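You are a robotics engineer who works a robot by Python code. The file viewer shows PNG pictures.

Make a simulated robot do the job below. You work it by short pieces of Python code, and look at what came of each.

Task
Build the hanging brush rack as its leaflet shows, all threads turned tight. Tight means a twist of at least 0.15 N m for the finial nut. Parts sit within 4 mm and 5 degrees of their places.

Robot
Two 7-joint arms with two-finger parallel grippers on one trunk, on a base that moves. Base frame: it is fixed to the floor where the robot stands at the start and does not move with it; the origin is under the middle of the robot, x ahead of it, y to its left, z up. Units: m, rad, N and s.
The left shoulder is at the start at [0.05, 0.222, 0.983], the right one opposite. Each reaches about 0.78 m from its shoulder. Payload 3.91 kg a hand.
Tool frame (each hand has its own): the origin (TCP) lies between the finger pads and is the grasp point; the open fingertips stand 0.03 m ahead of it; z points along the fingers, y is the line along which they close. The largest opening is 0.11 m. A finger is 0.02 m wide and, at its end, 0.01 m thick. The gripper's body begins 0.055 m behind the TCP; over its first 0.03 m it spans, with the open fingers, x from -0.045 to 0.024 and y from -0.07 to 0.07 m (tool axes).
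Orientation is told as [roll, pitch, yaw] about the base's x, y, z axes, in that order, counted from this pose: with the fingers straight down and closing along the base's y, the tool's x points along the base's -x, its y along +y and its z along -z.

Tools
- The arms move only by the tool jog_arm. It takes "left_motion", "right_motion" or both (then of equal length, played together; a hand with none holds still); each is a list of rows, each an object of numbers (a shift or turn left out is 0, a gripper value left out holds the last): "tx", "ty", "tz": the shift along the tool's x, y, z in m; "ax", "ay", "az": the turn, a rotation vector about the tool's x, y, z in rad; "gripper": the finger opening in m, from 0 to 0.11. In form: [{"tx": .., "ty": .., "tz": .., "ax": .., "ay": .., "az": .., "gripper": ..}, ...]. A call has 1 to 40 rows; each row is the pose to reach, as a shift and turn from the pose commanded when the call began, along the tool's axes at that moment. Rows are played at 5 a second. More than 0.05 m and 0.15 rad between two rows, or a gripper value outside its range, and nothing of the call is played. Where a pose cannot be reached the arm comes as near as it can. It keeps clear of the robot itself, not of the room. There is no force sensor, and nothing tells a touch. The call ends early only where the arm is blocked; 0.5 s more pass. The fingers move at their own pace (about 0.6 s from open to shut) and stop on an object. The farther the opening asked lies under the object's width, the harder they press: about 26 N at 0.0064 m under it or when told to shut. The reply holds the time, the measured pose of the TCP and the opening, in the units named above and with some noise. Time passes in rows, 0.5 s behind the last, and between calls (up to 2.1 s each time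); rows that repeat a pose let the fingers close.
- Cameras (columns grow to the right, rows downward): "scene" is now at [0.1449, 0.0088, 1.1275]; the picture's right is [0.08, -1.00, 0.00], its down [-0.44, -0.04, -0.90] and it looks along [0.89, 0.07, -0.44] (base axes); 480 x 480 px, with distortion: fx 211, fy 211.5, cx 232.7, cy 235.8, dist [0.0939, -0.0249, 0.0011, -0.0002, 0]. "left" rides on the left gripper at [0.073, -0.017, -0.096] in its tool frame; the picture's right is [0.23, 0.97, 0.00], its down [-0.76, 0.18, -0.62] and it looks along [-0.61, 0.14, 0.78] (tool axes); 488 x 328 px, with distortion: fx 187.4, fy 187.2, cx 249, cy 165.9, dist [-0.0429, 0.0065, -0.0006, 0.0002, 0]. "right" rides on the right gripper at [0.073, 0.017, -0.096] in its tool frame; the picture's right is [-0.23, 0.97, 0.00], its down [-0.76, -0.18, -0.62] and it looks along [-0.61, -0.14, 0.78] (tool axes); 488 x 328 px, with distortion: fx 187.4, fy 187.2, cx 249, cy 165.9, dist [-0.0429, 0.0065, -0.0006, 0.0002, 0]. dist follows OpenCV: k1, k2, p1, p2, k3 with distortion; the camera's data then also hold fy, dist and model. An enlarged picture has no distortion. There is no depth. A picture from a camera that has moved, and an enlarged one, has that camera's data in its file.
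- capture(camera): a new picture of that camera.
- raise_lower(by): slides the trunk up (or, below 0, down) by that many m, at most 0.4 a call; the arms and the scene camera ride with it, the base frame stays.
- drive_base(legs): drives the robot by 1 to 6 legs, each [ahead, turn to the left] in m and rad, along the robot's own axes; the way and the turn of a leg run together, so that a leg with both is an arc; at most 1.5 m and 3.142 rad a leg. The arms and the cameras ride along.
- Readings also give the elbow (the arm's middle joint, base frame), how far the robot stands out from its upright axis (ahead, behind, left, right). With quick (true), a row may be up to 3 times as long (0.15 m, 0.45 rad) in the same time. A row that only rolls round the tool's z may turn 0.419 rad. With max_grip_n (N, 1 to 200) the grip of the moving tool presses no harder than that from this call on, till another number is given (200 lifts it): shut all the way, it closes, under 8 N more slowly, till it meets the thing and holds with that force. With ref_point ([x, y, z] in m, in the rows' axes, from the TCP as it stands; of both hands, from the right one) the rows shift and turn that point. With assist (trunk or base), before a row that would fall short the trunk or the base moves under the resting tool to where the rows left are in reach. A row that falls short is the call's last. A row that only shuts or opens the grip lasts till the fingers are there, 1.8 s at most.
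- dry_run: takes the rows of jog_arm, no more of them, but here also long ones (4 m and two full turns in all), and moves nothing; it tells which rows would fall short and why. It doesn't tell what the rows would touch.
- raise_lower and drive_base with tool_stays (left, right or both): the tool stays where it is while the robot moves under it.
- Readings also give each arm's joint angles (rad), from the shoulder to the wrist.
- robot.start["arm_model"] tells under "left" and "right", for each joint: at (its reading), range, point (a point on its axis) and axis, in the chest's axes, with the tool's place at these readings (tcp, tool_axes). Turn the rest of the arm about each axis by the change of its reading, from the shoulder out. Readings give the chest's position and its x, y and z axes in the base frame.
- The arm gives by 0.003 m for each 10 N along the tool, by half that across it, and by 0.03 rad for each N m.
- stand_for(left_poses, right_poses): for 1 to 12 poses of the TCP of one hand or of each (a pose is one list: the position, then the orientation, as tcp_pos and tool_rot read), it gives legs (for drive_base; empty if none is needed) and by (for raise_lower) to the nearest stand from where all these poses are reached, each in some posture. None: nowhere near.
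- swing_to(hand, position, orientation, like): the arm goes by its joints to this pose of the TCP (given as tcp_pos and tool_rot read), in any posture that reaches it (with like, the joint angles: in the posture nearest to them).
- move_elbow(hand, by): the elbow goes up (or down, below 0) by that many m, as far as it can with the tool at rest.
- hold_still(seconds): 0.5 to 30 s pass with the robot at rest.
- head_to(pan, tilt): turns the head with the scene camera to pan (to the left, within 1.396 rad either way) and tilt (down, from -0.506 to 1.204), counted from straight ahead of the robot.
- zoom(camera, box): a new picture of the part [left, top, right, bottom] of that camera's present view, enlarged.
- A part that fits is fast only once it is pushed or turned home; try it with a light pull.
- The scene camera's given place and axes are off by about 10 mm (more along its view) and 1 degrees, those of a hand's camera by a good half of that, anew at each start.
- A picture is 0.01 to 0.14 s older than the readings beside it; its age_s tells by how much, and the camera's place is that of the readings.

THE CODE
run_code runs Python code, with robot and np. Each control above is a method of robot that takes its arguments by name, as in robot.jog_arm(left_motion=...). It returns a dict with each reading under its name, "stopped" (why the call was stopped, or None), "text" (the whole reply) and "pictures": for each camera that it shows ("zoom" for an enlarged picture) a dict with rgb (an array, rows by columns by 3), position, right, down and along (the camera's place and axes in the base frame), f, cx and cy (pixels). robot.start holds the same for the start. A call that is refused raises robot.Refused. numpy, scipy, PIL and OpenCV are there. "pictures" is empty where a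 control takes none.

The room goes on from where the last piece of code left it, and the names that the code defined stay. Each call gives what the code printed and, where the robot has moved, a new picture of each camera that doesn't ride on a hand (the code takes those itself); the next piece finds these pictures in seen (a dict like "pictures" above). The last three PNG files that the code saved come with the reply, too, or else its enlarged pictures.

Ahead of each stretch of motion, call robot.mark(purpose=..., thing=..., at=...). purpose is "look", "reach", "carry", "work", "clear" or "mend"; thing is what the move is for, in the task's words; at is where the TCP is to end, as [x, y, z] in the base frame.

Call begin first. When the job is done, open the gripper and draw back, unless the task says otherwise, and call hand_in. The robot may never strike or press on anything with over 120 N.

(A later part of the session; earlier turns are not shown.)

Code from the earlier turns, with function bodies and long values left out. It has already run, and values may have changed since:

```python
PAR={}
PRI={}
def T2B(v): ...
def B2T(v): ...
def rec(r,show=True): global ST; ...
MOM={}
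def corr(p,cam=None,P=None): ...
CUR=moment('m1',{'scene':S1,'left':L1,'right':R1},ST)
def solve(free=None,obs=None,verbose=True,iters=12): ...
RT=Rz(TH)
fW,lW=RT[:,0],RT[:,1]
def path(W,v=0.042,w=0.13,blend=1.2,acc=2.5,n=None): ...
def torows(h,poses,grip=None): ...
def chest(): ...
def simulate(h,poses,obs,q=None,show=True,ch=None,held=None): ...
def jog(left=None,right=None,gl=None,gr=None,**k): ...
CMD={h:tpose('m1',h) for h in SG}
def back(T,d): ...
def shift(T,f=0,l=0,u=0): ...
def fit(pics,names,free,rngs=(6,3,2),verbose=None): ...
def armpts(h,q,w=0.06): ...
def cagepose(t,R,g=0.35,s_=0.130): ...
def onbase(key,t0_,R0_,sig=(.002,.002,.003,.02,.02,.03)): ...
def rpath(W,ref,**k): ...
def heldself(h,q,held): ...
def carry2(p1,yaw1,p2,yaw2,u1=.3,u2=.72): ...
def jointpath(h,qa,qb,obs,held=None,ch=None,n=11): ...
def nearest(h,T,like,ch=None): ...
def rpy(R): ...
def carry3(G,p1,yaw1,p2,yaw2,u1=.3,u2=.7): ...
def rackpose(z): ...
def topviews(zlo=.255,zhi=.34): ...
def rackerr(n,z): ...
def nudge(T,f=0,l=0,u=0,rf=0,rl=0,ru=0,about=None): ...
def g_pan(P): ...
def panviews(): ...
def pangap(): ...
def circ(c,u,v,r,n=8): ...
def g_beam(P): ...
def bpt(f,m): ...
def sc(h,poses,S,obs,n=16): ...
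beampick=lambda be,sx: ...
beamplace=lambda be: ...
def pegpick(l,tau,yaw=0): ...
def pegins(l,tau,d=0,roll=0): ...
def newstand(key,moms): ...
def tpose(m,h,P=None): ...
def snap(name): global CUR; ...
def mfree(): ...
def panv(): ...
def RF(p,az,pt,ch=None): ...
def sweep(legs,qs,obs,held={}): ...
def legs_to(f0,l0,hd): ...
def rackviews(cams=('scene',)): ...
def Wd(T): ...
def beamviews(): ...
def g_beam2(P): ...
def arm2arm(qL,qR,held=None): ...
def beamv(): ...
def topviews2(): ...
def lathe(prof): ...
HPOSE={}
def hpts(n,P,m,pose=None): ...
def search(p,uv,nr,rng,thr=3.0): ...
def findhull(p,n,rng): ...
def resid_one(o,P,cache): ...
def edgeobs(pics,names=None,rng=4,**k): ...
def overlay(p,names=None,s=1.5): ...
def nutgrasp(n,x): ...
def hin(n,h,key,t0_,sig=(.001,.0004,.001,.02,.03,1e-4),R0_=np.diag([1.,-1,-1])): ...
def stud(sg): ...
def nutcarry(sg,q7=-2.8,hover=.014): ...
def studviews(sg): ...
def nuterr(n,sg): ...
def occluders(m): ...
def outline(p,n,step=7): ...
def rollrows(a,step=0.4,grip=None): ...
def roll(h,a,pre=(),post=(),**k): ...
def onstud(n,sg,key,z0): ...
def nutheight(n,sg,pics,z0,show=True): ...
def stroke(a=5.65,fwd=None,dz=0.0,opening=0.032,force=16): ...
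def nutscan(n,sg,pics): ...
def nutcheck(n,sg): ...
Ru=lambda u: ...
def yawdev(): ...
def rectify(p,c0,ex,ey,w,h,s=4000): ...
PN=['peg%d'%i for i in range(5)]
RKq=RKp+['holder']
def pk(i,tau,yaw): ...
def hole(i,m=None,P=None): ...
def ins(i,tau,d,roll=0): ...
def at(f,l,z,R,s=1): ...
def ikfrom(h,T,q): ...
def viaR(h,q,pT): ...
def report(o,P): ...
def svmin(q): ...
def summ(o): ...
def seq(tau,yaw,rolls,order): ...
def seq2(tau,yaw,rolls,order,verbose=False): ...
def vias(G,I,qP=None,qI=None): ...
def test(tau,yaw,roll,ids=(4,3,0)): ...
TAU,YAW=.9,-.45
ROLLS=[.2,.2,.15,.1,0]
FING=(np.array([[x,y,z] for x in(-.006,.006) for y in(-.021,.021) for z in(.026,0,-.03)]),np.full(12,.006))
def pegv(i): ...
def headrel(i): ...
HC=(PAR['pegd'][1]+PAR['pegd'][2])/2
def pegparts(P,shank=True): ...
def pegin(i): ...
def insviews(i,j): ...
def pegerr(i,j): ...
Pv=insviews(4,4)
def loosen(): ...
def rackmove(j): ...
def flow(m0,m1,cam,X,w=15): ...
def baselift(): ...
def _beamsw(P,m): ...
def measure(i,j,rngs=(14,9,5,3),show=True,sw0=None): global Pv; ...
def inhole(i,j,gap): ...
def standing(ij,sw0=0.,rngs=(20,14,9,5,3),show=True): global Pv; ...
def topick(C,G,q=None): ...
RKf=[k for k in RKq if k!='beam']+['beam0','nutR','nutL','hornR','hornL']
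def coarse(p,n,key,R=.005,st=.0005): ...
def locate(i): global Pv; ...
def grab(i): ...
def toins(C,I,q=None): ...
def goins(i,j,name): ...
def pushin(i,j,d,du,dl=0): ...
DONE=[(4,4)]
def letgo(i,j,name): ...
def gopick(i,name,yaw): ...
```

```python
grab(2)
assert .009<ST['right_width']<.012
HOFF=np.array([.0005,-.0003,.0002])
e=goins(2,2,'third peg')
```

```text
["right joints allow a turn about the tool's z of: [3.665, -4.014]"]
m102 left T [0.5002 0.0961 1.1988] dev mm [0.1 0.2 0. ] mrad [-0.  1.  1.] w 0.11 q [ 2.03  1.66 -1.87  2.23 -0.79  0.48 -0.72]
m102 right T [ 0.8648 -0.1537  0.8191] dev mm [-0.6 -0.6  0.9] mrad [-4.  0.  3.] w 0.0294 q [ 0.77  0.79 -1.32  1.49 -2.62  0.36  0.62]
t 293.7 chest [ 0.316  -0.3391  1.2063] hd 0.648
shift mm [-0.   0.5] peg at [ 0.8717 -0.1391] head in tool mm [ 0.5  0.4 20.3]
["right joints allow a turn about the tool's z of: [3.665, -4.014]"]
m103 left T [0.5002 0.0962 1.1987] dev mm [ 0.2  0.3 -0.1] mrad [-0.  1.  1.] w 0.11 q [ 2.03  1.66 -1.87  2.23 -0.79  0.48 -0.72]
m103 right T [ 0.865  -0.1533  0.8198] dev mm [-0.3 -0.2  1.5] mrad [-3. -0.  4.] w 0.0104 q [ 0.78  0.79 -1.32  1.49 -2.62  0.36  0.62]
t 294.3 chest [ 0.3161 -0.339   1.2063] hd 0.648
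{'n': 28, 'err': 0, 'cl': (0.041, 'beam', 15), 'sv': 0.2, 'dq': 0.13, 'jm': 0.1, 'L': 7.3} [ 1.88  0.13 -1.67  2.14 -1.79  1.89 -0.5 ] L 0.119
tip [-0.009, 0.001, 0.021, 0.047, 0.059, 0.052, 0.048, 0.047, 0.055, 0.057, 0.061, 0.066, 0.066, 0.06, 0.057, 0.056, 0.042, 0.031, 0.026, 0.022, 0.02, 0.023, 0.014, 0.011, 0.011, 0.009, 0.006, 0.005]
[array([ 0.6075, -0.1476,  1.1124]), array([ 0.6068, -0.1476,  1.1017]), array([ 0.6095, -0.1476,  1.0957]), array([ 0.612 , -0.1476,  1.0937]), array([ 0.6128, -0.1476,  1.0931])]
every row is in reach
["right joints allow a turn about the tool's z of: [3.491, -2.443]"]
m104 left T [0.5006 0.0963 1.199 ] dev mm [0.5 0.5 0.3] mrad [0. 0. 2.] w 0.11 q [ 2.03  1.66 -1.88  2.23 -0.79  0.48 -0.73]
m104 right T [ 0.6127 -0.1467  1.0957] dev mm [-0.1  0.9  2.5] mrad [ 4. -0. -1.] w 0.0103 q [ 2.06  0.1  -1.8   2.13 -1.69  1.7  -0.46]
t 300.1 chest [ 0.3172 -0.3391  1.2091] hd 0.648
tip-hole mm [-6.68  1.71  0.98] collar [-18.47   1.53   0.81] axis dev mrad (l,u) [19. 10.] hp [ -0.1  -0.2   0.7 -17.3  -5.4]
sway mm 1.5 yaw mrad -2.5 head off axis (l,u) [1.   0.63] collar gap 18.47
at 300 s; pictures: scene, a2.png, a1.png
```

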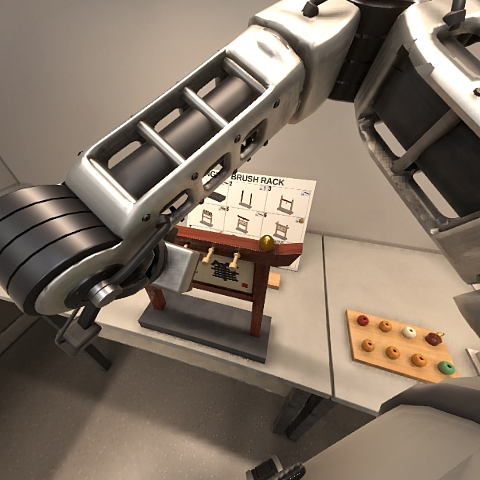

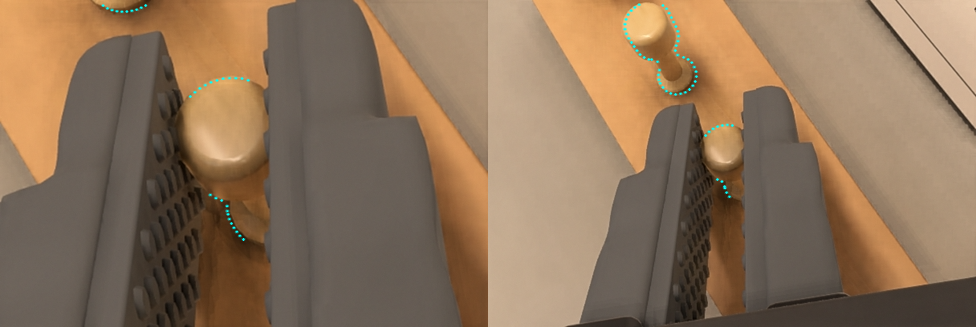

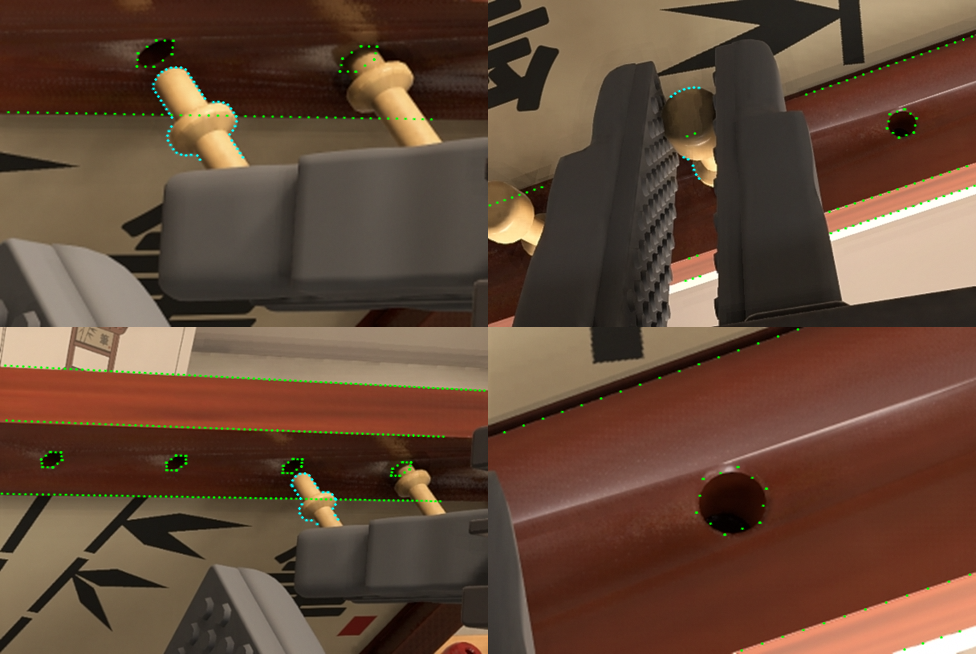

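```python
C=CMD['right'];r=jog(right=[shift(C,f=.003,l=-.0014,u=-.0006),shift(C,f=.0054,l=-.0014,u=-.0006)])
e=measure(2,2,sw0=.0015)
```

```text
["right joints allow a turn about the tool's z of: [3.491, -2.443]"]
m105 left T [0.5005 0.0963 1.199 ] dev mm [0.4 0.5 0.3] mrad [0. 0. 1.] w 0.11 q [ 2.03  1.66 -1.88  2.23 -0.79  0.48 -0.73]
m105 right T [ 0.618 -0.149  1.093] dev mm [-0.2  0.   0.5] mrad [ 3.  0. -1.] w 0.0103 q [ 2.05  0.12 -1.81  2.14 -1.7   1.7  -0.47]
t 300.8 chest [ 0.3171 -0.3391  1.2091] hd 0.648
tip-hole mm [-1.1  -0.45 -1.12] collar [-12.9   -0.63  -1.26] axis dev mrad (l,u) [17.  8.] hp [ -0.1  -0.2   0.6 -16.7  -3.4]
sway mm 1.5 yaw mrad -1.7 head off axis (l,u) [-1.1  -1.41] collar gap 12.9
at 301 s; pictures: scene, a1.png
```

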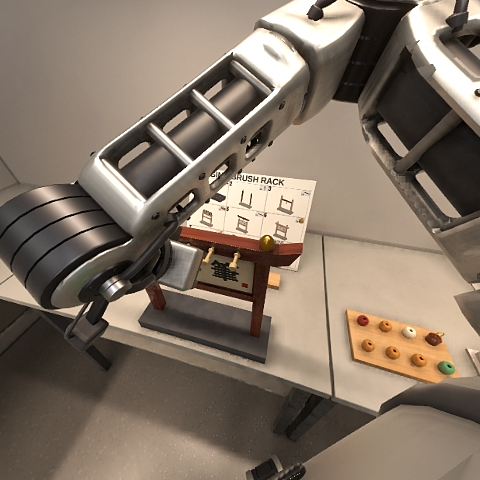

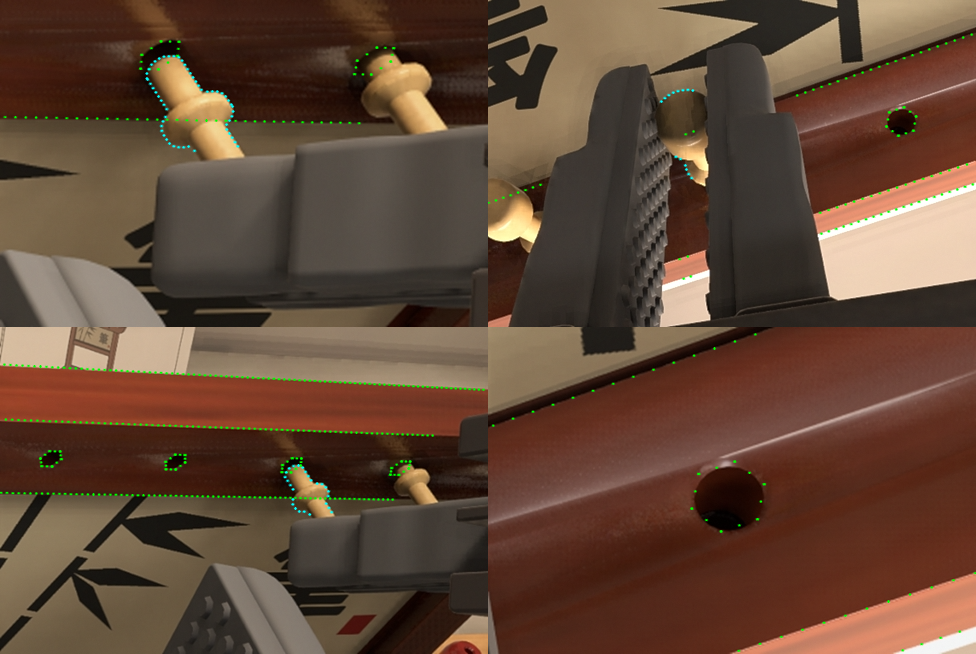

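```python
def trim(i,j,e,g=.8):
    C=CMD['right'];r=jog(right=[shift(C,f=max(0,-e[0]-.0008),l=-g*e[1],u=-g*e[2])]);return measure(i,j,sw0=.0015)
def start(i,j,e,name):
    robot.mark(purpose='work',thing=name,at=[float(x) for x in shift(CMD['right'],f=.014)[0]])
    C=CMD['right'];T1=shift(C,f=max(0,-e[0]-.0004),l=-.8*e[1],u=-.8*e[2]+.0001)
    r=jog(right=[T1,shift(T1,f=.0017),shift(T1,f=.0036,u=.0003),shift(T1,f=.0055,u=.0007)])
    return measure(i,j,(20,14,9,5,3),sw0=.004)
e=trim(2,2,e)
if np.hypot(e[1],e[2])<.0008: e=start(2,2,e,'third peg')
```

```text
["right joints allow a turn about the tool's z of: [3.491, -2.443]"]
m106 left T [0.5005 0.0964 1.199 ] dev mm [0.4 0.6 0.3] mrad [0. 0. 1.] w 0.11 q [ 2.03  1.66 -1.88  2.23 -0.79  0.48 -0.73]
m106 right T [ 0.6186 -0.1486  1.0943] dev mm [0.1 0.  0.9] mrad [ 3. -1.  0.] w 0.0103 q [ 2.06  0.12 -1.81  2.14 -1.7   1.7  -0.48]
t 301.4 chest [ 0.3171 -0.339   1.2091] hd 0.648
tip-hole mm [-1.28 -0.4   0.23] collar [-13.08  -0.59   0.05] axis dev mrad (l,u) [19. 11.] hp [ -0.1  -0.2   0.6 -17.   -6.6]
sway mm 1.5 yaw mrad -2.5 head off axis (l,u) [-1.11 -0.18] collar gap 13.08
["right joints allow a turn about the tool's z of: [3.491, -2.443]"]
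m107 left T [0.5005 0.0964 1.1989] dev mm [0.4 0.6 0.2] mrad [-0.  0.  2.] w 0.11 q [ 2.03  1.66 -1.88  2.23 -0.79  0.48 -0.73]
m107 right T [ 0.6241 -0.1477  1.0947] dev mm [-0.8  0.6  0.7] mrad [3. 2. 1.] w 0.0103 q [ 2.06  0.13 -1.82  2.14 -1.71  1.69 -0.5 ]
t 302.7 chest [ 0.317 -0.339  1.209] hd 0.648
tip-hole mm [ 3.06  0.17 -1.58] collar [-8.74  0.23 -1.19] axis dev mrad (l,u) [ -9. -28.] hp [ 1.2  0.2 -1.8  9.7 41.6]
sway mm 4.0 yaw mrad 3.8 head off axis (l,u) [ 0.49 -0.49] collar gap 8.73
at 303 s; pictures: scene, a1.png
```

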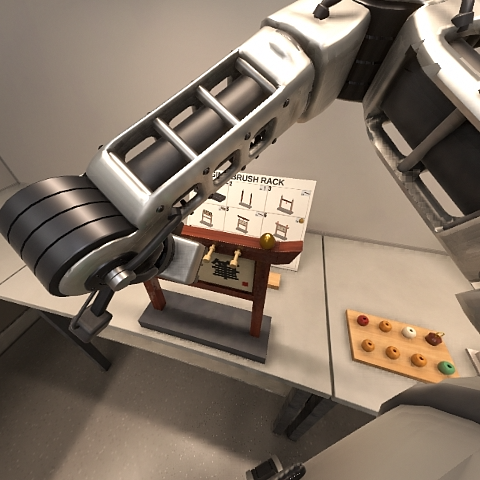

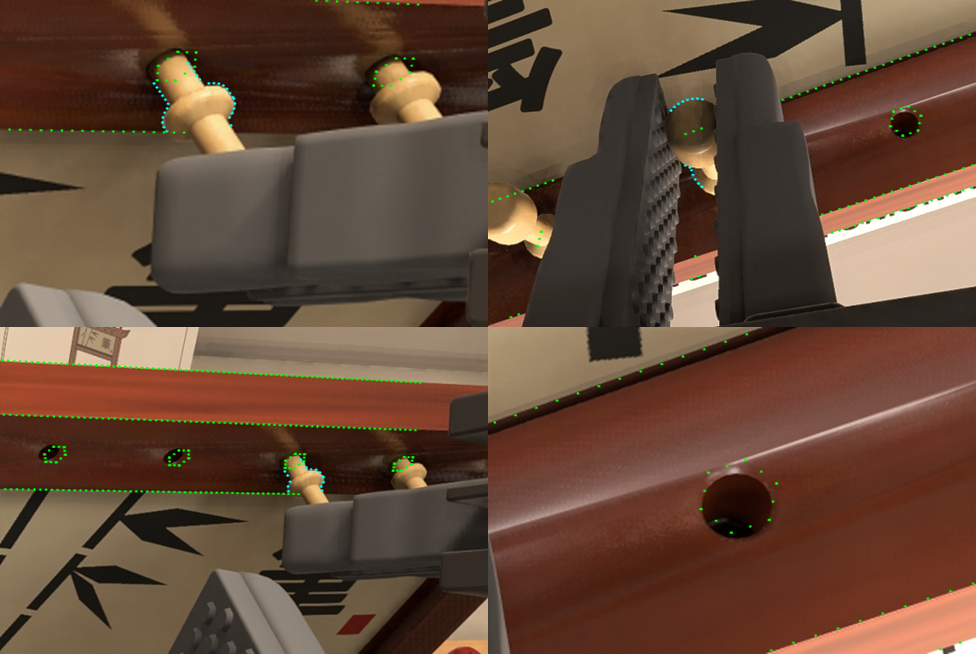

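```python
def remeasure(i,j,hp,sws):
    best=None
    for s in sws:
        PAR['hp%d'%i][:]=hp;k='sw'+CUR;PAR[k][:]=[s/.285,-.002]
        for c in('left','right'): PAR[CUR+c][:]=0
        for rg in(16,10,6,4): E=edgeobs(Pv,['beam'],rg);solve(free=[k,CUR+'left',CUR+'right'],obs=E,verbose=False)
        E=fit(Pv,['beam','peg%d'%i],['hp%d'%i,k],(8,5,3),verbose=False)
        rr=np.concatenate([resid_one(o,PAR,{}) for o in E]);sc_=(np.abs(rr)<.8).sum();print(s,sc_,len(rr))
        if best is None or sc_>best[0]: best=(sc_,{n:PAR[n].copy() for n in(k,CUR+'left',CUR+'right','hp%d'%i)})
    PAR.update(best[1]);return measure(i,j,(3,))
e=remeasure(2,2,np.array([-.1,-.2,.6,-10,-15])*1e-3,(.0045,.0057,.007))
```

```text
0.0045 182 262
0.0057 201 265
0.007 216 305
tip-hole mm [ 1.11 -0.05  0.42] collar [-10.69  -0.2    0.12] axis dev mrad (l,u) [15. 35.] hp [ -0.2  -0.2   0.8 -14.8 -19.3]
sway mm 5.5 yaw mrad -2.1 head off axis (l,u) [-0.61 -0.89] collar gap 10.69
at 303 s; pictures: a1.png
```

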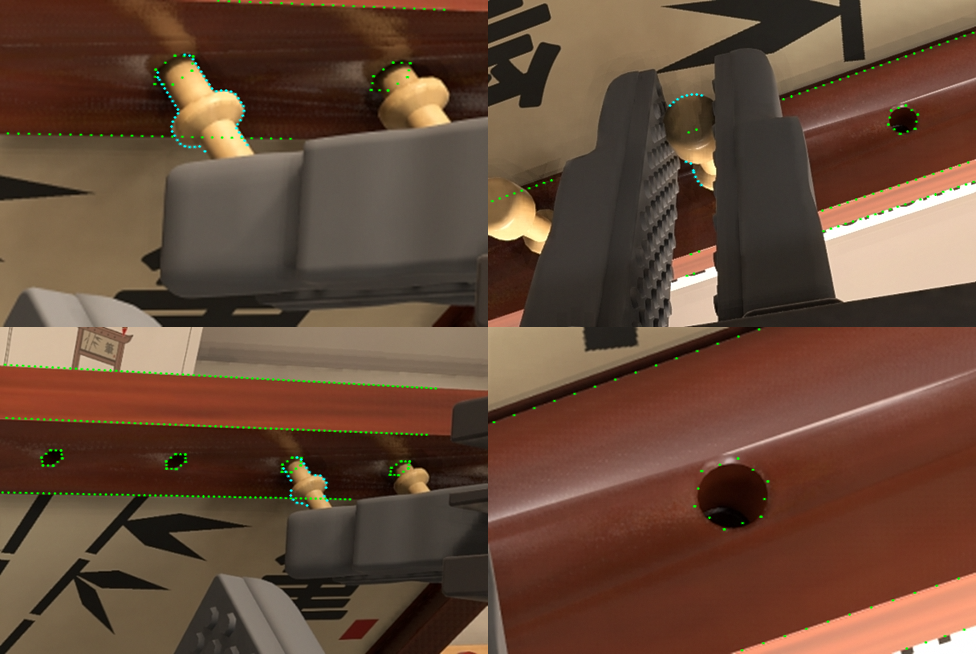

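```python
e=pushin(2,2,.0094,.0009,.0003)
```

```text
["right joints allow a turn about the tool's z of: [3.491, -2.443]"]
m108 left T [0.4999 0.0966 1.1988] dev mm [-0.2  0.8  0.1] mrad [-0. -1. -1.] w 0.11 q [ 2.03  1.66 -1.88  2.23 -0.79  0.48 -0.73]
m108 right T [ 0.6342 -0.1477  1.096 ] dev mm [-0.1  0.3  0.5] mrad [ 4.  3. -1.] w 0.0103 q [ 2.06  0.16 -1.82  2.13 -1.73  1.68 -0.52]
t 303.8 chest [ 0.3161 -0.3379  1.208 ] hd 0.648
tip-hole mm [6.13 0.07 0.11] collar [-5.67 -0.03  0.3 ] axis dev mrad (l,u) [20.  6.] hp [ 0.  -0.1  0.2 -4.  20.6]
sway mm 9.1 yaw mrad -10.3 head off axis (l,u) [-0.6  0. ] collar gap 5.68
base corners moved (mm in picture; front top, front bottom, rear top): [[-0.21, 0.01], [-0.25, 0.12], [-0.2, 0.15]]
at 304 s; pictures: scene, a1.png
```

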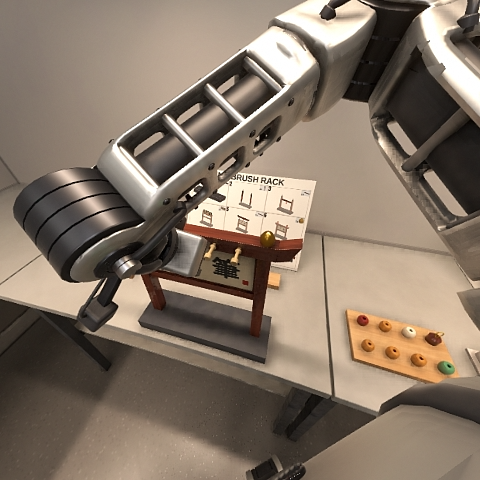

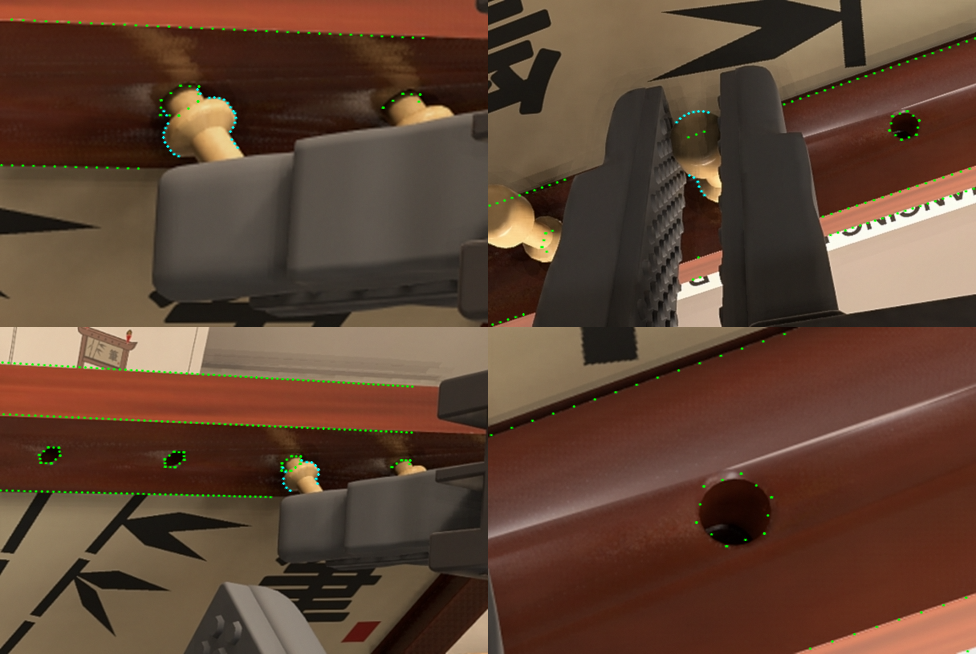

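```python
def letgo(i,j,name):
    t,R=HPOSE['peg%d'%i](PAR,CUR);c,a=hole(j);gap=float((c-t)@a);s=PAR['sw'+CUR];sw=s[0]*.285-.0013-(s[1]+.002)*(2-j)*.045
    d=t+R[:,2]*HC-c;d-=a*(d@a);C=CMD['right'];dev=B2T(MOM[CUR]['right'][0]-C[0])
    Tg=shift(C,f=-sw+min(dev[0],-.0007),u=-sw*.045/.285-d[2]*.7)
    robot.mark(purpose='clear',thing=name,at=[float(x) for x in Tg[0]])
    Pr=path([C,Tg],v=.005,acc=1.2);r=jog(right=Pr+[Tg],gr={len(Pr):0.030})
    inhole(i,j,gap);DONE.append((i,j));standing(DONE[-1:],sw0=.0015)
letgo(2,2,'third peg')
def leftfing(T,w):
    return np.array([T[0]+T[1]@np.array([x,s*(w/2+y),z]) for x in(-.01,.01) for s in(-1,1) for y in(0,.015) for z in(.03,0,-.03,-.055)])
def room(o,T=None,w=.11):
    Lf=leftfing(T or CMD['left'],w);c,Rch=chest();out=[]
    for x in o:
        X,r=armpts('right',x[0]);Xw=X@Rch.T+c;out.append((np.linalg.norm(Xw[:,None]-Lf[None],axis=2).min(1)-r).min())
    return round(float(min(out)),3)
for j in(1,0):
    G=pk(j,TAU,-.42);q=ikfrom('right',G,np.array([.8,.7,-1.35,1.4,-2.62,.36,.65]));P2=toins(G,ins(j,TAU,.019,ROLLS[j]),q);o=simulate('right',P2,RKq,q=q,show=False)
    print(j,summ(o),room(o),room(o,w=.02),round(min(arm2arm(np.array(ST['left_joint angles']),x[0]) for x in o),3))
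print((RT.T@CMD['left'][1]).round(2),B2T(corr(MOM[CUR]['pics']['left'])['position']))
```

```text
["right joints allow a turn about the tool's z of: [3.491, -2.443]"]
m109 left T [0.5004 0.0968 1.1986] dev mm [ 0.3  1.  -0.1] mrad [0. 1. 1.] w 0.11 q [ 2.03  1.66 -1.88  2.23 -0.79  0.48 -0.73]
m109 right T [ 0.6269 -0.1473  1.0938] dev mm [ 1.   0.7 -0.5] mrad [ 4. -2. -3.] w 0.0297 q [ 2.05  0.14 -1.82  2.13 -1.72  1.69 -0.5 ]
t 304.9 chest [ 0.3167 -0.3377  1.208 ] hd 0.648
sway mm 1.1 {2: array([ 6. , -0.1,  0.2,  1.1,  5.4])}
1 {'n': 27, 'err': 0, 'cl': (0.039, 'beam', 15), 'sv': 0.2, 'dq': 0.12, 'jm': 0.18, 'L': 7.0} 0.081 0.122 0.081
0 {'n': 27, 'err': 0, 'cl': (0.039, 'beam', 15), 'sv': 0.2, 'dq': 0.11, 'jm': 0.25, 'L': 6.9} 0.04 0.078 0.039
[[ 0.21 -0.25  0.95]
 [-0.05 -0.97 -0.24]
 [ 0.98  0.   -0.22]] [0.4291 0.1335 1.2992]
at 305 s; pictures: scene, a1.png
```

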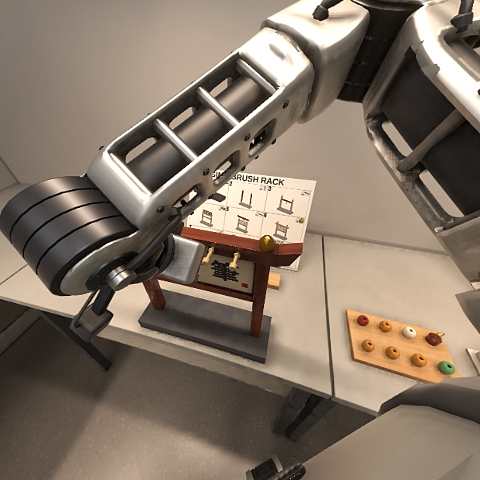

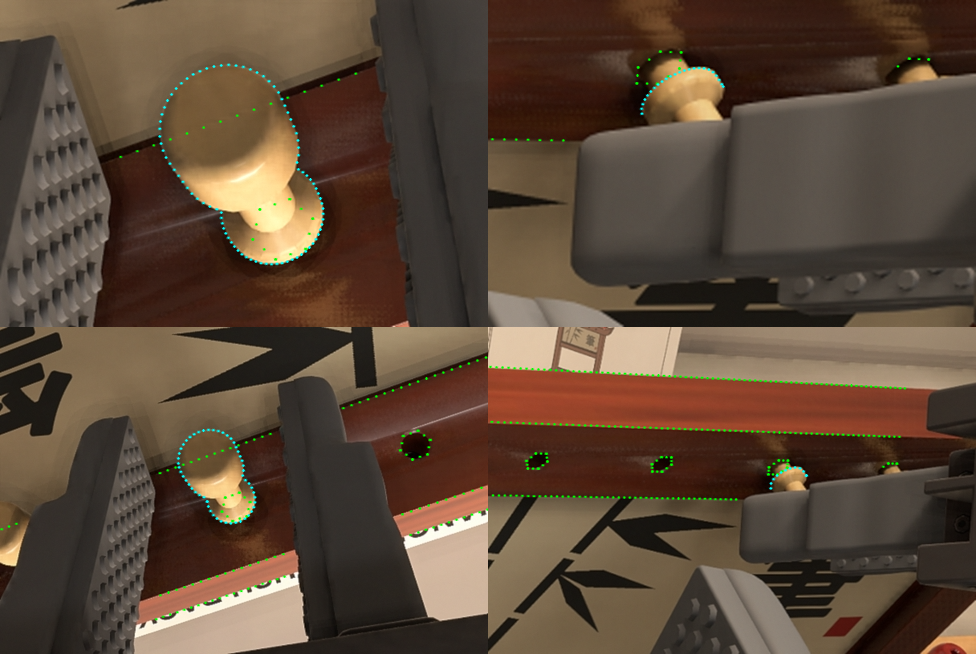

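```python
ROLLS[1]=.25;ROLLS[0]=.35
for n in PN[:2]: PAR[n]=PAR[n]+T2B([-.0007,0,0])[:2]
gopick(1,'fourth peg',-.42)
```

```text
{'n': 24, 'err': 0, 'cl': (0.037, 'beam', 8), 'sv': 0.21, 'dq': 0.14, 'jm': 0.1, 'L': 7.5} [ 0.95  0.69 -1.55  1.39 -2.75  0.34  0.9 ] L 0.126
fingers (0.015, 'beam0', 1)
every row is in reach
["right joints allow a turn about the tool's z of: [3.665, -4.014]"]
m110 left T [0.5001 0.0964 1.1988] dev mm [0.1 0.6 0.1] mrad [-1.  1.  1.] w 0.11 q [ 2.03  1.66 -1.88  2.23 -0.79  0.48 -0.73]
m110 right T [ 0.8578 -0.1299  0.8368] dev mm [ 0.6  2.2 -0.6] mrad [ 3. -5.  4.] w 0.0297 q [ 0.9   0.76 -1.46  1.51 -2.71  0.4   0.82]
t 310.1 chest [ 0.3161 -0.3388  1.2084] hd 0.648
shift mm [ 0.5 -0. ] peg at [ 0.8726 -0.0993] head in tool mm [-2.6  1.1 45.2]
at 310 s; pictures: scene, a1.png
```

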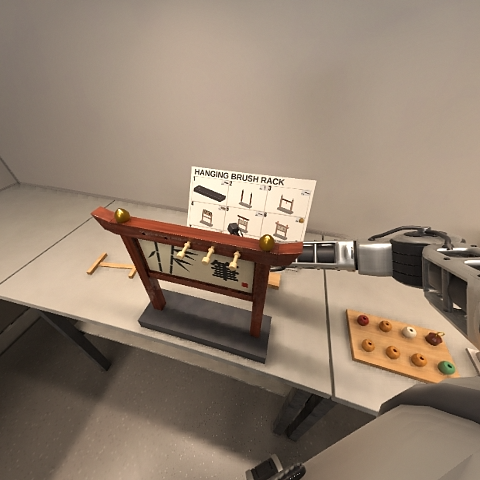

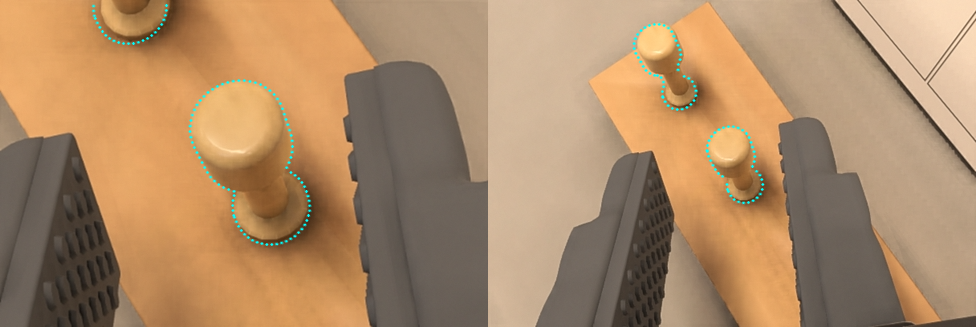

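```python
grab(1)
assert .009<ST['right_width']<.012
HOFF=np.array([.0015,-.0003,.0003])
e=goins(1,1,'fourth peg')
```

```text
["right joints allow a turn about the tool's z of: [3.84, -4.014]"]
m111 left T [0.5001 0.0964 1.1989] dev mm [0.1 0.6 0.1] mrad [-1.  1.  1.] w 0.11 q [ 2.03  1.66 -1.88  2.23 -0.79  0.48 -0.73]
m111 right T [ 0.867  -0.1144  0.8216] dev mm [1.3 1.  1.1] mrad [ 2.  3. -3.] w 0.0297 q [ 0.92  0.68 -1.48  1.38 -2.68  0.35  0.79]
t 311.3 chest [ 0.3161 -0.3388  1.2084] hd 0.648
shift mm [-0.5  0.5] peg at [ 0.8722 -0.0991] head in tool mm [-1.7 -1.4 21.8]
["right joints allow a turn about the tool's z of: [3.84, -4.014]"]
m112 left T [0.5002 0.0962 1.1989] dev mm [0.1 0.4 0.2] mrad [-0.  1.  1.] w 0.11 q [ 2.03  1.66 -1.88  2.23 -0.79  0.48 -0.73]
m112 right T [ 0.8654 -0.1143  0.8205] dev mm [ 0.7  0.6 -0. ] mrad [ 4.  2. -1.] w 0.0102 q [ 0.91  0.68 -1.47  1.38 -2.68  0.35  0.79]
t 312.0 chest [ 0.316  -0.3389  1.2084] hd 0.648
{'n': 27, 'err': 0, 'cl': (0.036, 'beam', 15), 'sv': 0.21, 'dq': 0.12, 'jm': 0.18, 'L': 7.1} [ 1.99  0.05 -1.78  2.02 -1.81  1.7  -0.47] L 0.084
tip [-0.008, 0.003, 0.023, 0.049, 0.054, 0.051, 0.047, 0.044, 0.055, 0.062, 0.07, 0.071, 0.067, 0.063, 0.062, 0.05, 0.037, 0.028, 0.024, 0.019, 0.023, 0.014, 0.01, 0.01, 0.008, 0.005, 0.004]
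[array([ 0.6082, -0.1044,  1.1135]), array([ 0.607 , -0.1044,  1.1025]), array([ 0.6097, -0.1044,  1.0965]), array([ 0.6122, -0.1044,  1.0944]), array([ 0.613 , -0.1044,  1.0939])]
every row is in reach
["right joints allow a turn about the tool's z of: [3.491, -2.443]"]
m113 left T [0.5001 0.0964 1.199 ] dev mm [0.1 0.6 0.2] mrad [0. 1. 1.] w 0.11 q [ 2.03  1.66 -1.88  2.23 -0.79  0.48 -0.73]
m113 right T [ 0.6128 -0.1034  1.0931] dev mm [-0.3  1.  -0.8] mrad [ 5.  3. -1.] w 0.0102 q [ 1.97  0.05 -1.77  2.02 -1.83  1.72 -0.47]
t 317.7 chest [ 0.3161 -0.3388  1.2087] hd 0.648
tip-hole mm [-5.04 -0.09 -1.42] collar [-16.84   0.04  -1.52] axis dev mrad (l,u) [-10.   4.] hp [-1.3 -0.2  0.5  8.5 -0.7]
sway mm 1.6 yaw mrad -1.1 head off axis (l,u) [ 0.28 -1.56] collar gap 16.84
at 318 s; pictures: scene, a2.png, a1.png
```

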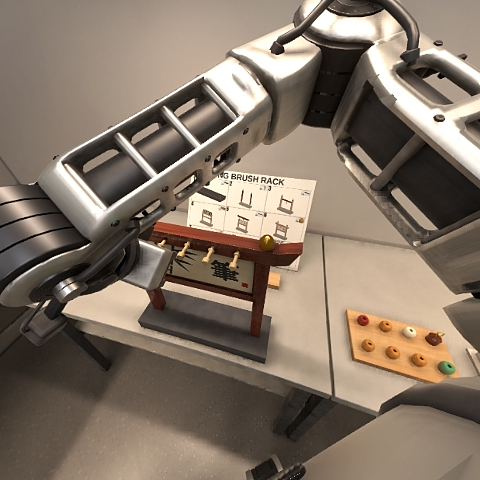

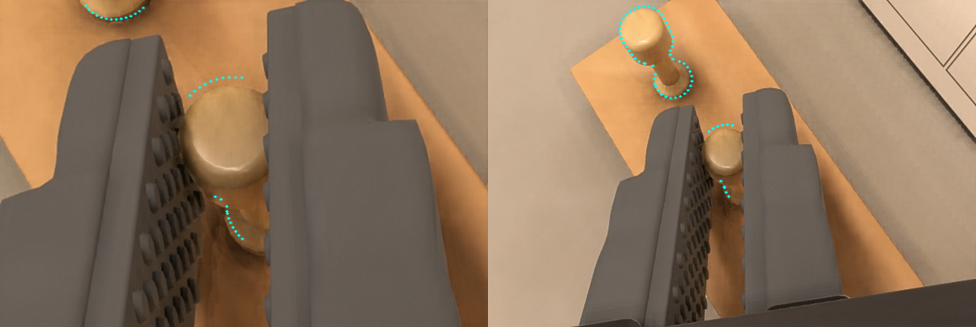

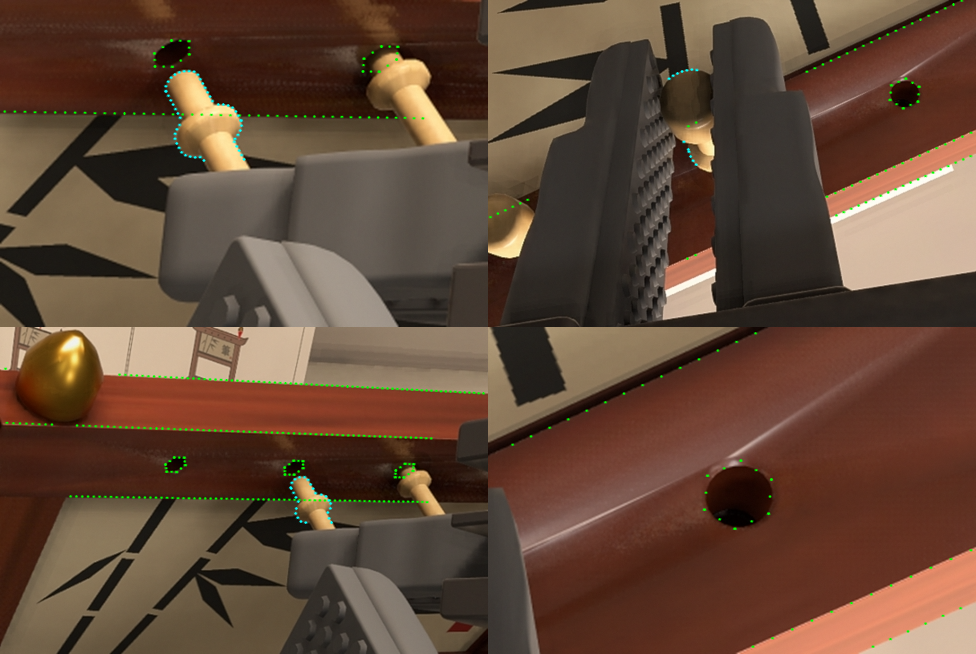

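```python
PRI['hp1'][0][:3]=PAR['hp1'][:3]
def closein(i,j,e):
    C=CMD['right'];dev=B2T(MOM[CUR]['right'][0]-C[0]);c=-e+.7*(dev-np.array([-.0003,.0004,.0005]));d=c[0]-.0012
    r=jog(right=[shift(C,f=d*.55,l=c[1],u=c[2]),shift(C,f=d,l=c[1],u=c[2])]);return measure(i,j,sw0=.0015)
def start(i,j,e,name):
    robot.mark(purpose='work',thing=name,at=[float(x) for x in shift(CMD['right'],f=.014)[0]])
    C=CMD['right'];T1=shift(C,f=max(0,-e[0]-.0004),l=-.8*e[1],u=-.8*e[2]+.0001)
    r=jog(right=[T1,shift(T1,f=.0017),shift(T1,f=.0036,u=.0003),shift(T1,f=.0055,u=.0007)])
    return measure(i,j,(14,9,5,3),sw0=.0056)
e=closein(1,1,e)
if np.hypot(e[1],e[2])>=.0008: e=trim(1,1,e)
if np.hypot(e[1],e[2])<.0008: e=start(1,1,e,'fourth peg')
```

```text
["right joints allow a turn about the tool's z of: [3.491, -2.443]"]
m114 left T [0.5    0.0965 1.199 ] dev mm [-0.   0.6  0.2] mrad [0. 1. 1.] w 0.11 q [ 2.03  1.66 -1.88  2.23 -0.79  0.48 -0.73]
m114 right T [ 0.6176 -0.1032  1.0945] dev mm [0.7 0.7 0.1] mrad [ 5.  3. -1.] w 0.0102 q [ 1.97  0.06 -1.77  2.02 -1.83  1.71 -0.49]
t 318.4 chest [ 0.316  -0.3388  1.2087] hd 0.648
tip-hole mm [-0.61  0.06  0.57] collar [-12.41   0.17   0.4 ] axis dev mrad (l,u) [-5.  9.] hp [-1.3 -0.2  0.4  6.7 -6.9]
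sway mm 1.2 yaw mrad -3.7 head off axis (l,u) [0.26 0.22] collar gap 12.41
["right joints allow a turn about the tool's z of: [3.491, -2.443]"]
m115 left T [0.5001 0.0964 1.199 ] dev mm [0.1 0.6 0.3] mrad [0. 1. 1.] w 0.11 q [ 2.03  1.66 -1.88  2.23 -0.79  0.48 -0.73]
m115 right T [ 0.6216 -0.1041  1.0947] dev mm [-1.  -0.2  0. ] mrad [ 4.  4. -1.] w 0.0102 q [ 1.97  0.08 -1.77  2.02 -1.83  1.7  -0.5 ]
t 319.5 chest [ 0.3161 -0.3388  1.2087] hd 0.648
tip-hole mm [ 0.7  -0.05  0.55] collar [-11.1    0.01   0.49] axis dev mrad (l,u) [-0. 10.] hp [-1.3 -0.2  0.4  7.1  3.4]
sway mm 4.3 yaw mrad -4.7 head off axis (l,u) [-0.04  0.17] collar gap 11.1
at 320 s; pictures: scene, a1.png
```

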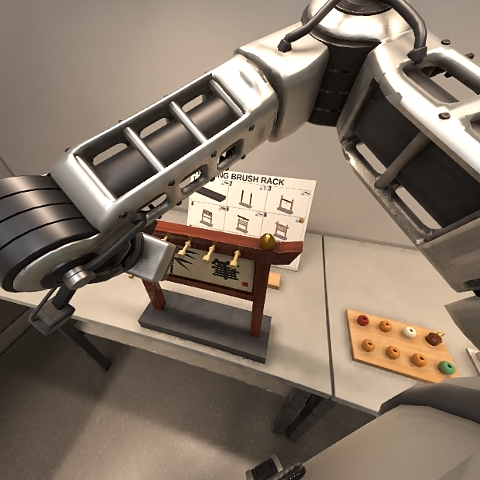

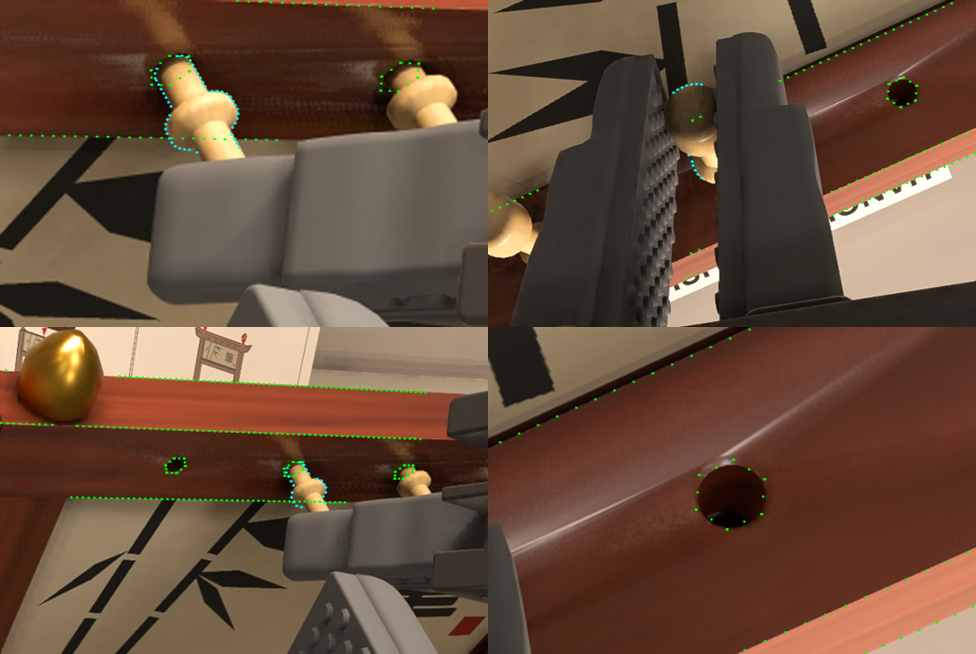

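```python
e=pushin(1,1,.0098,-.0001,0)
```

```text
["right joints allow a turn about the tool's z of: [3.665, -2.443]"]
m116 left T [0.4999 0.0963 1.1991] dev mm [-0.2  0.5  0.4] mrad [-0. -0.  0.] w 0.11 q [ 2.03  1.66 -1.88  2.23 -0.79  0.48 -0.73]
m116 right T [ 0.6311 -0.1039  1.0962] dev mm [-1.3  0.   0.9] mrad [-2.  1. -1.] w 0.0102 q [ 1.97  0.1  -1.78  2.01 -1.84  1.7  -0.53]
t 320.9 chest [ 0.3157 -0.339   1.2087] hd 0.648
tip-hole mm [ 5.28 -0.04  0.33] collar [-6.52 -0.12  0.62] axis dev mrad (l,u) [11. -4.] hp [-1.5 -0.3  0.6  2.6 36.7]
sway mm 8.7 yaw mrad -4.5 head off axis (l,u) [-0.45  0.58] collar gap 6.53
base corners moved (mm in picture; front top, front bottom, rear top): [[-0.25, -0.6], [-0.27, -0.42], [-0.28, -0.38]]
at 321 s; pictures: scene, a1.png
```

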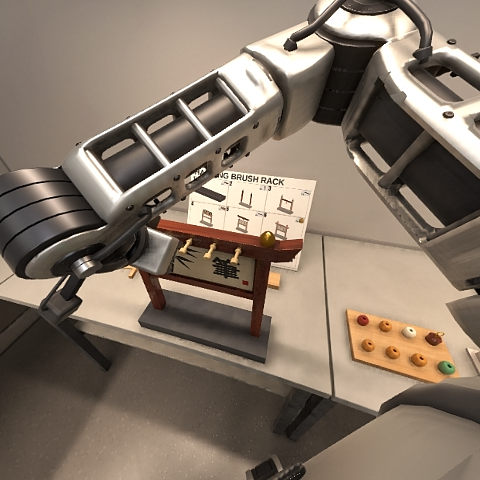

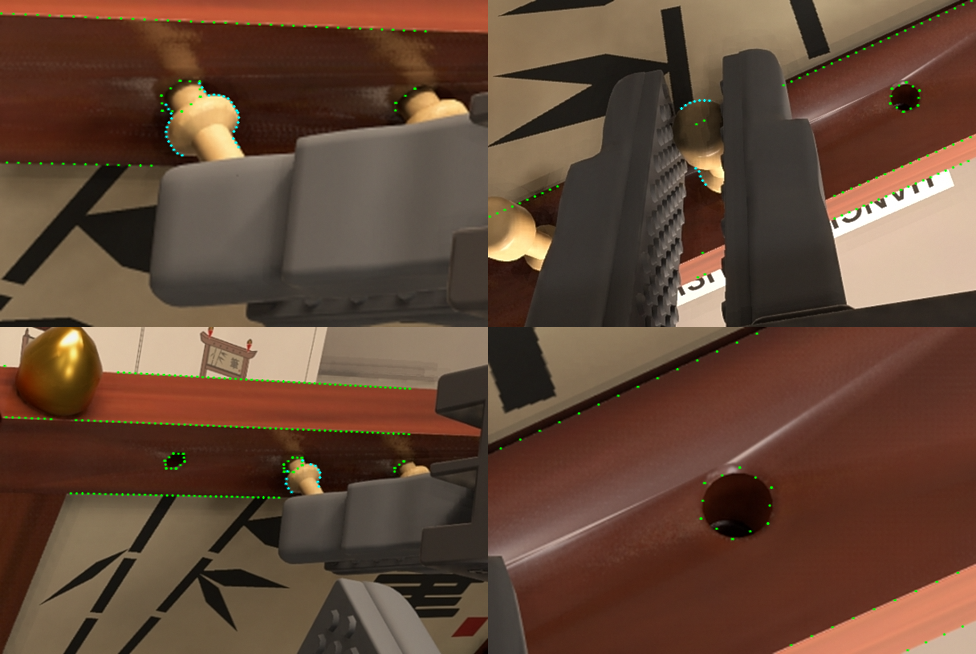

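```python
def letgo(i,j,name,w=.024):
    t,R=HPOSE['peg%d'%i](PAR,CUR);c,a=hole(j);gap=float((c-t)@a);s=PAR['sw'+CUR];sw=s[0]*.285-.0013-(s[1]+.002)*(2-j)*.045
    d=t+R[:,2]*HC-c;d-=a*(d@a);C=CMD['right'];dev=B2T(MOM[CUR]['right'][0]-C[0])
    Tg=shift(C,f=-sw+min(dev[0],-.0007),u=-sw*.045/.285-d[2]*.7)
    robot.mark(purpose='clear',thing=name,at=[float(x) for x in Tg[0]])
    Pr=path([C,Tg],v=.005,acc=1.2);r=jog(right=Pr+[Tg],gr={len(Pr):w})
    inhole(i,j,gap);DONE.append((i,j));standing(DONE[-1:],sw0=.0015)
def offpeg(C,d=.045):
    z=C[1][:,2];up=-(z-fW*(z@fW));up/=np.linalg.norm(up);return (C[0]+up*d-fW*.006,C[1])
def topick(C,G,q=None):
    H=shift(back(G,.026),u=.002)
    W=[C,(*offpeg(C),.7)]+vias(G,C,qI=q)[::-1]
    return path(W+[(*shift(H,u=.04,f=-.002),1),(*H,.6)],w=.143)
letgo(1,1,'fourth peg')
C=CMD['right'];P1=topick(C,pk(0,TAU,-.42),np.array(ST['right_joint angles']))
hd=HPOSE['peg1'](PAR,CUR);hd=hd[0]+hd[1][:,2]*HC
print([(T[1].T@(hd-T[0])*1e3).round(1) for T in [C]+P1[:4]])
```

```text
["right joints allow a turn about the tool's z of: [3.491, -2.443]"]
m117 left T [0.5001 0.0963 1.1989] dev mm [0.  0.5 0.2] mrad [-0. -0. -0.] w 0.11 q [ 2.03  1.66 -1.88  2.23 -0.79  0.48 -0.73]
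m117 right T [ 0.6234 -0.1036  1.0942] dev mm [-0.1  0.3  0.6] mrad [-4.  0. -1.] w 0.0235 q [ 1.97  0.08 -1.78  2.01 -1.83  1.71 -0.51]
t 322.1 chest [ 0.3161 -0.3389  1.2087] hd 0.648
sway mm 0.4 {1: array([ 6.3, -0.2,  0.3, -1.7, 12.7])}
[array([-1.9,  0.1, 21.7]), array([ 1.4, -0.3, 25.2]), array([11.3, -1.7, 34.9]), array([27.8, -6.9, 44.4]), array([ 45.4, -17.9,  44.1])]
at 322 s; pictures: scene, a1.png
```

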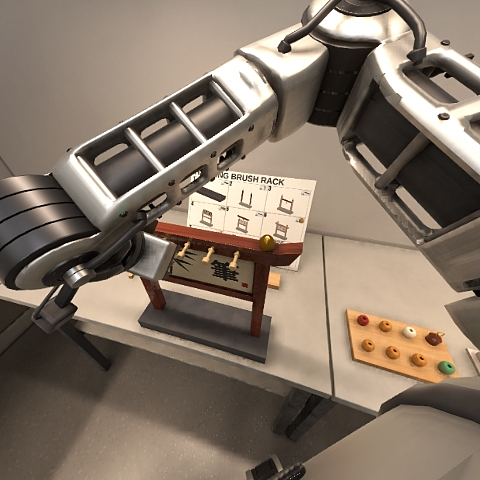

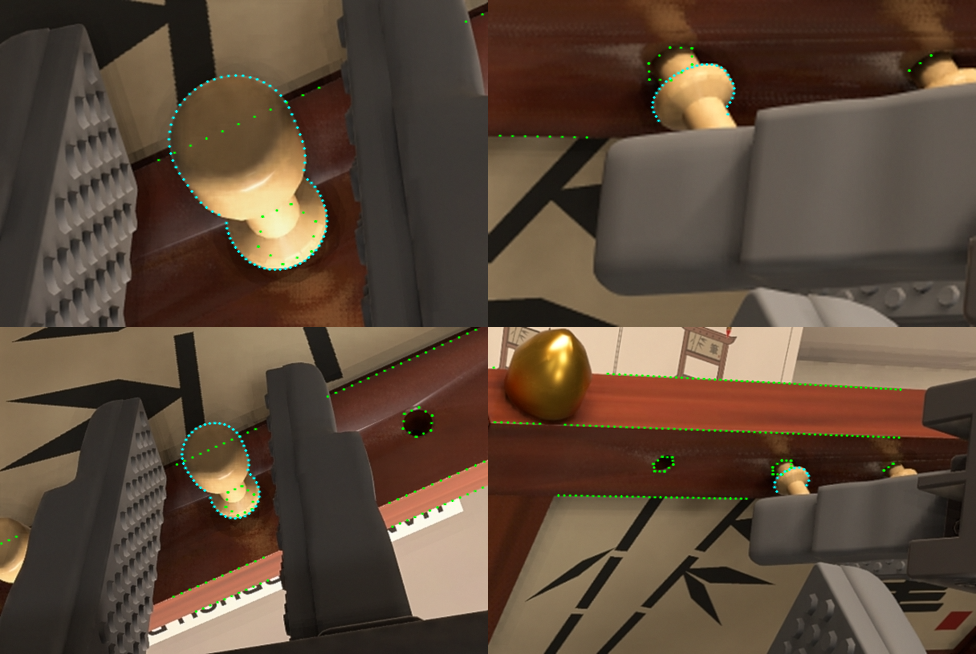

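```python
def gopick(i,name,yaw):
    q=np.array(ST['right_joint angles']);G=pk(i,TAU,yaw);P1=topick(CMD['right'],G,q)
    o=simulate('right',P1+[G],RKq,show=False);a2=round(min(arm2arm(np.array(ST['left_joint angles']),x[0]) for x in o),3);print(summ(o),o[-1][0].round(2),'L',a2)
    of=simulate('right',P1,RKf,show=False,held=FING);print('fingers',summ(of)['cl'])
    d=robot.dry_run(right_motion=torows('right',P1+[G]))['text'];print(d)
    assert 'every row' in d and summ(o)['cl'][0]>.02 and summ(of)['cl'][0]>.006 and a2>.03
    robot.mark(purpose='reach',thing=name,at=[float(x) for x in G[0]])
    r=jog(right=P1,gr={6:.03});assert not r['stopped']
    locate(i)
gopick(0,'fifth peg',-.42)
```

```text
{'n': 24, 'err': 0, 'cl': (0.035, 'beam', 7), 'sv': 0.19, 'dq': 0.15, 'jm': 0.19, 'L': 7.0} [ 0.95  0.55 -1.49  1.25 -2.64  0.36  0.76] L 0.091
fingers (0.015, 'beam0', 2)
every row is in reach
["right joints allow a turn about the tool's z of: [3.665, -4.189]"]
m118 left T [0.5001 0.0964 1.1988] dev mm [0.1 0.6 0.1] mrad [-1. -0. -0.] w 0.11 q [ 2.03  1.66 -1.88  2.23 -0.79  0.48 -0.73]
m118 right T [ 0.8584 -0.0905  0.8366] dev mm [ 1.2  1.5 -0.8] mrad [-1. -4.  1.] w 0.0295 q [ 0.94  0.64 -1.46  1.39 -2.66  0.42  0.77]
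t 327.1 chest [ 0.3161 -0.3388  1.2084] hd 0.648
shift mm [-1. -0.] peg at [ 0.8707 -0.0595] head in tool mm [-2.7 -1.5 44.7]
at 327 s; pictures: scene, a1.png
```

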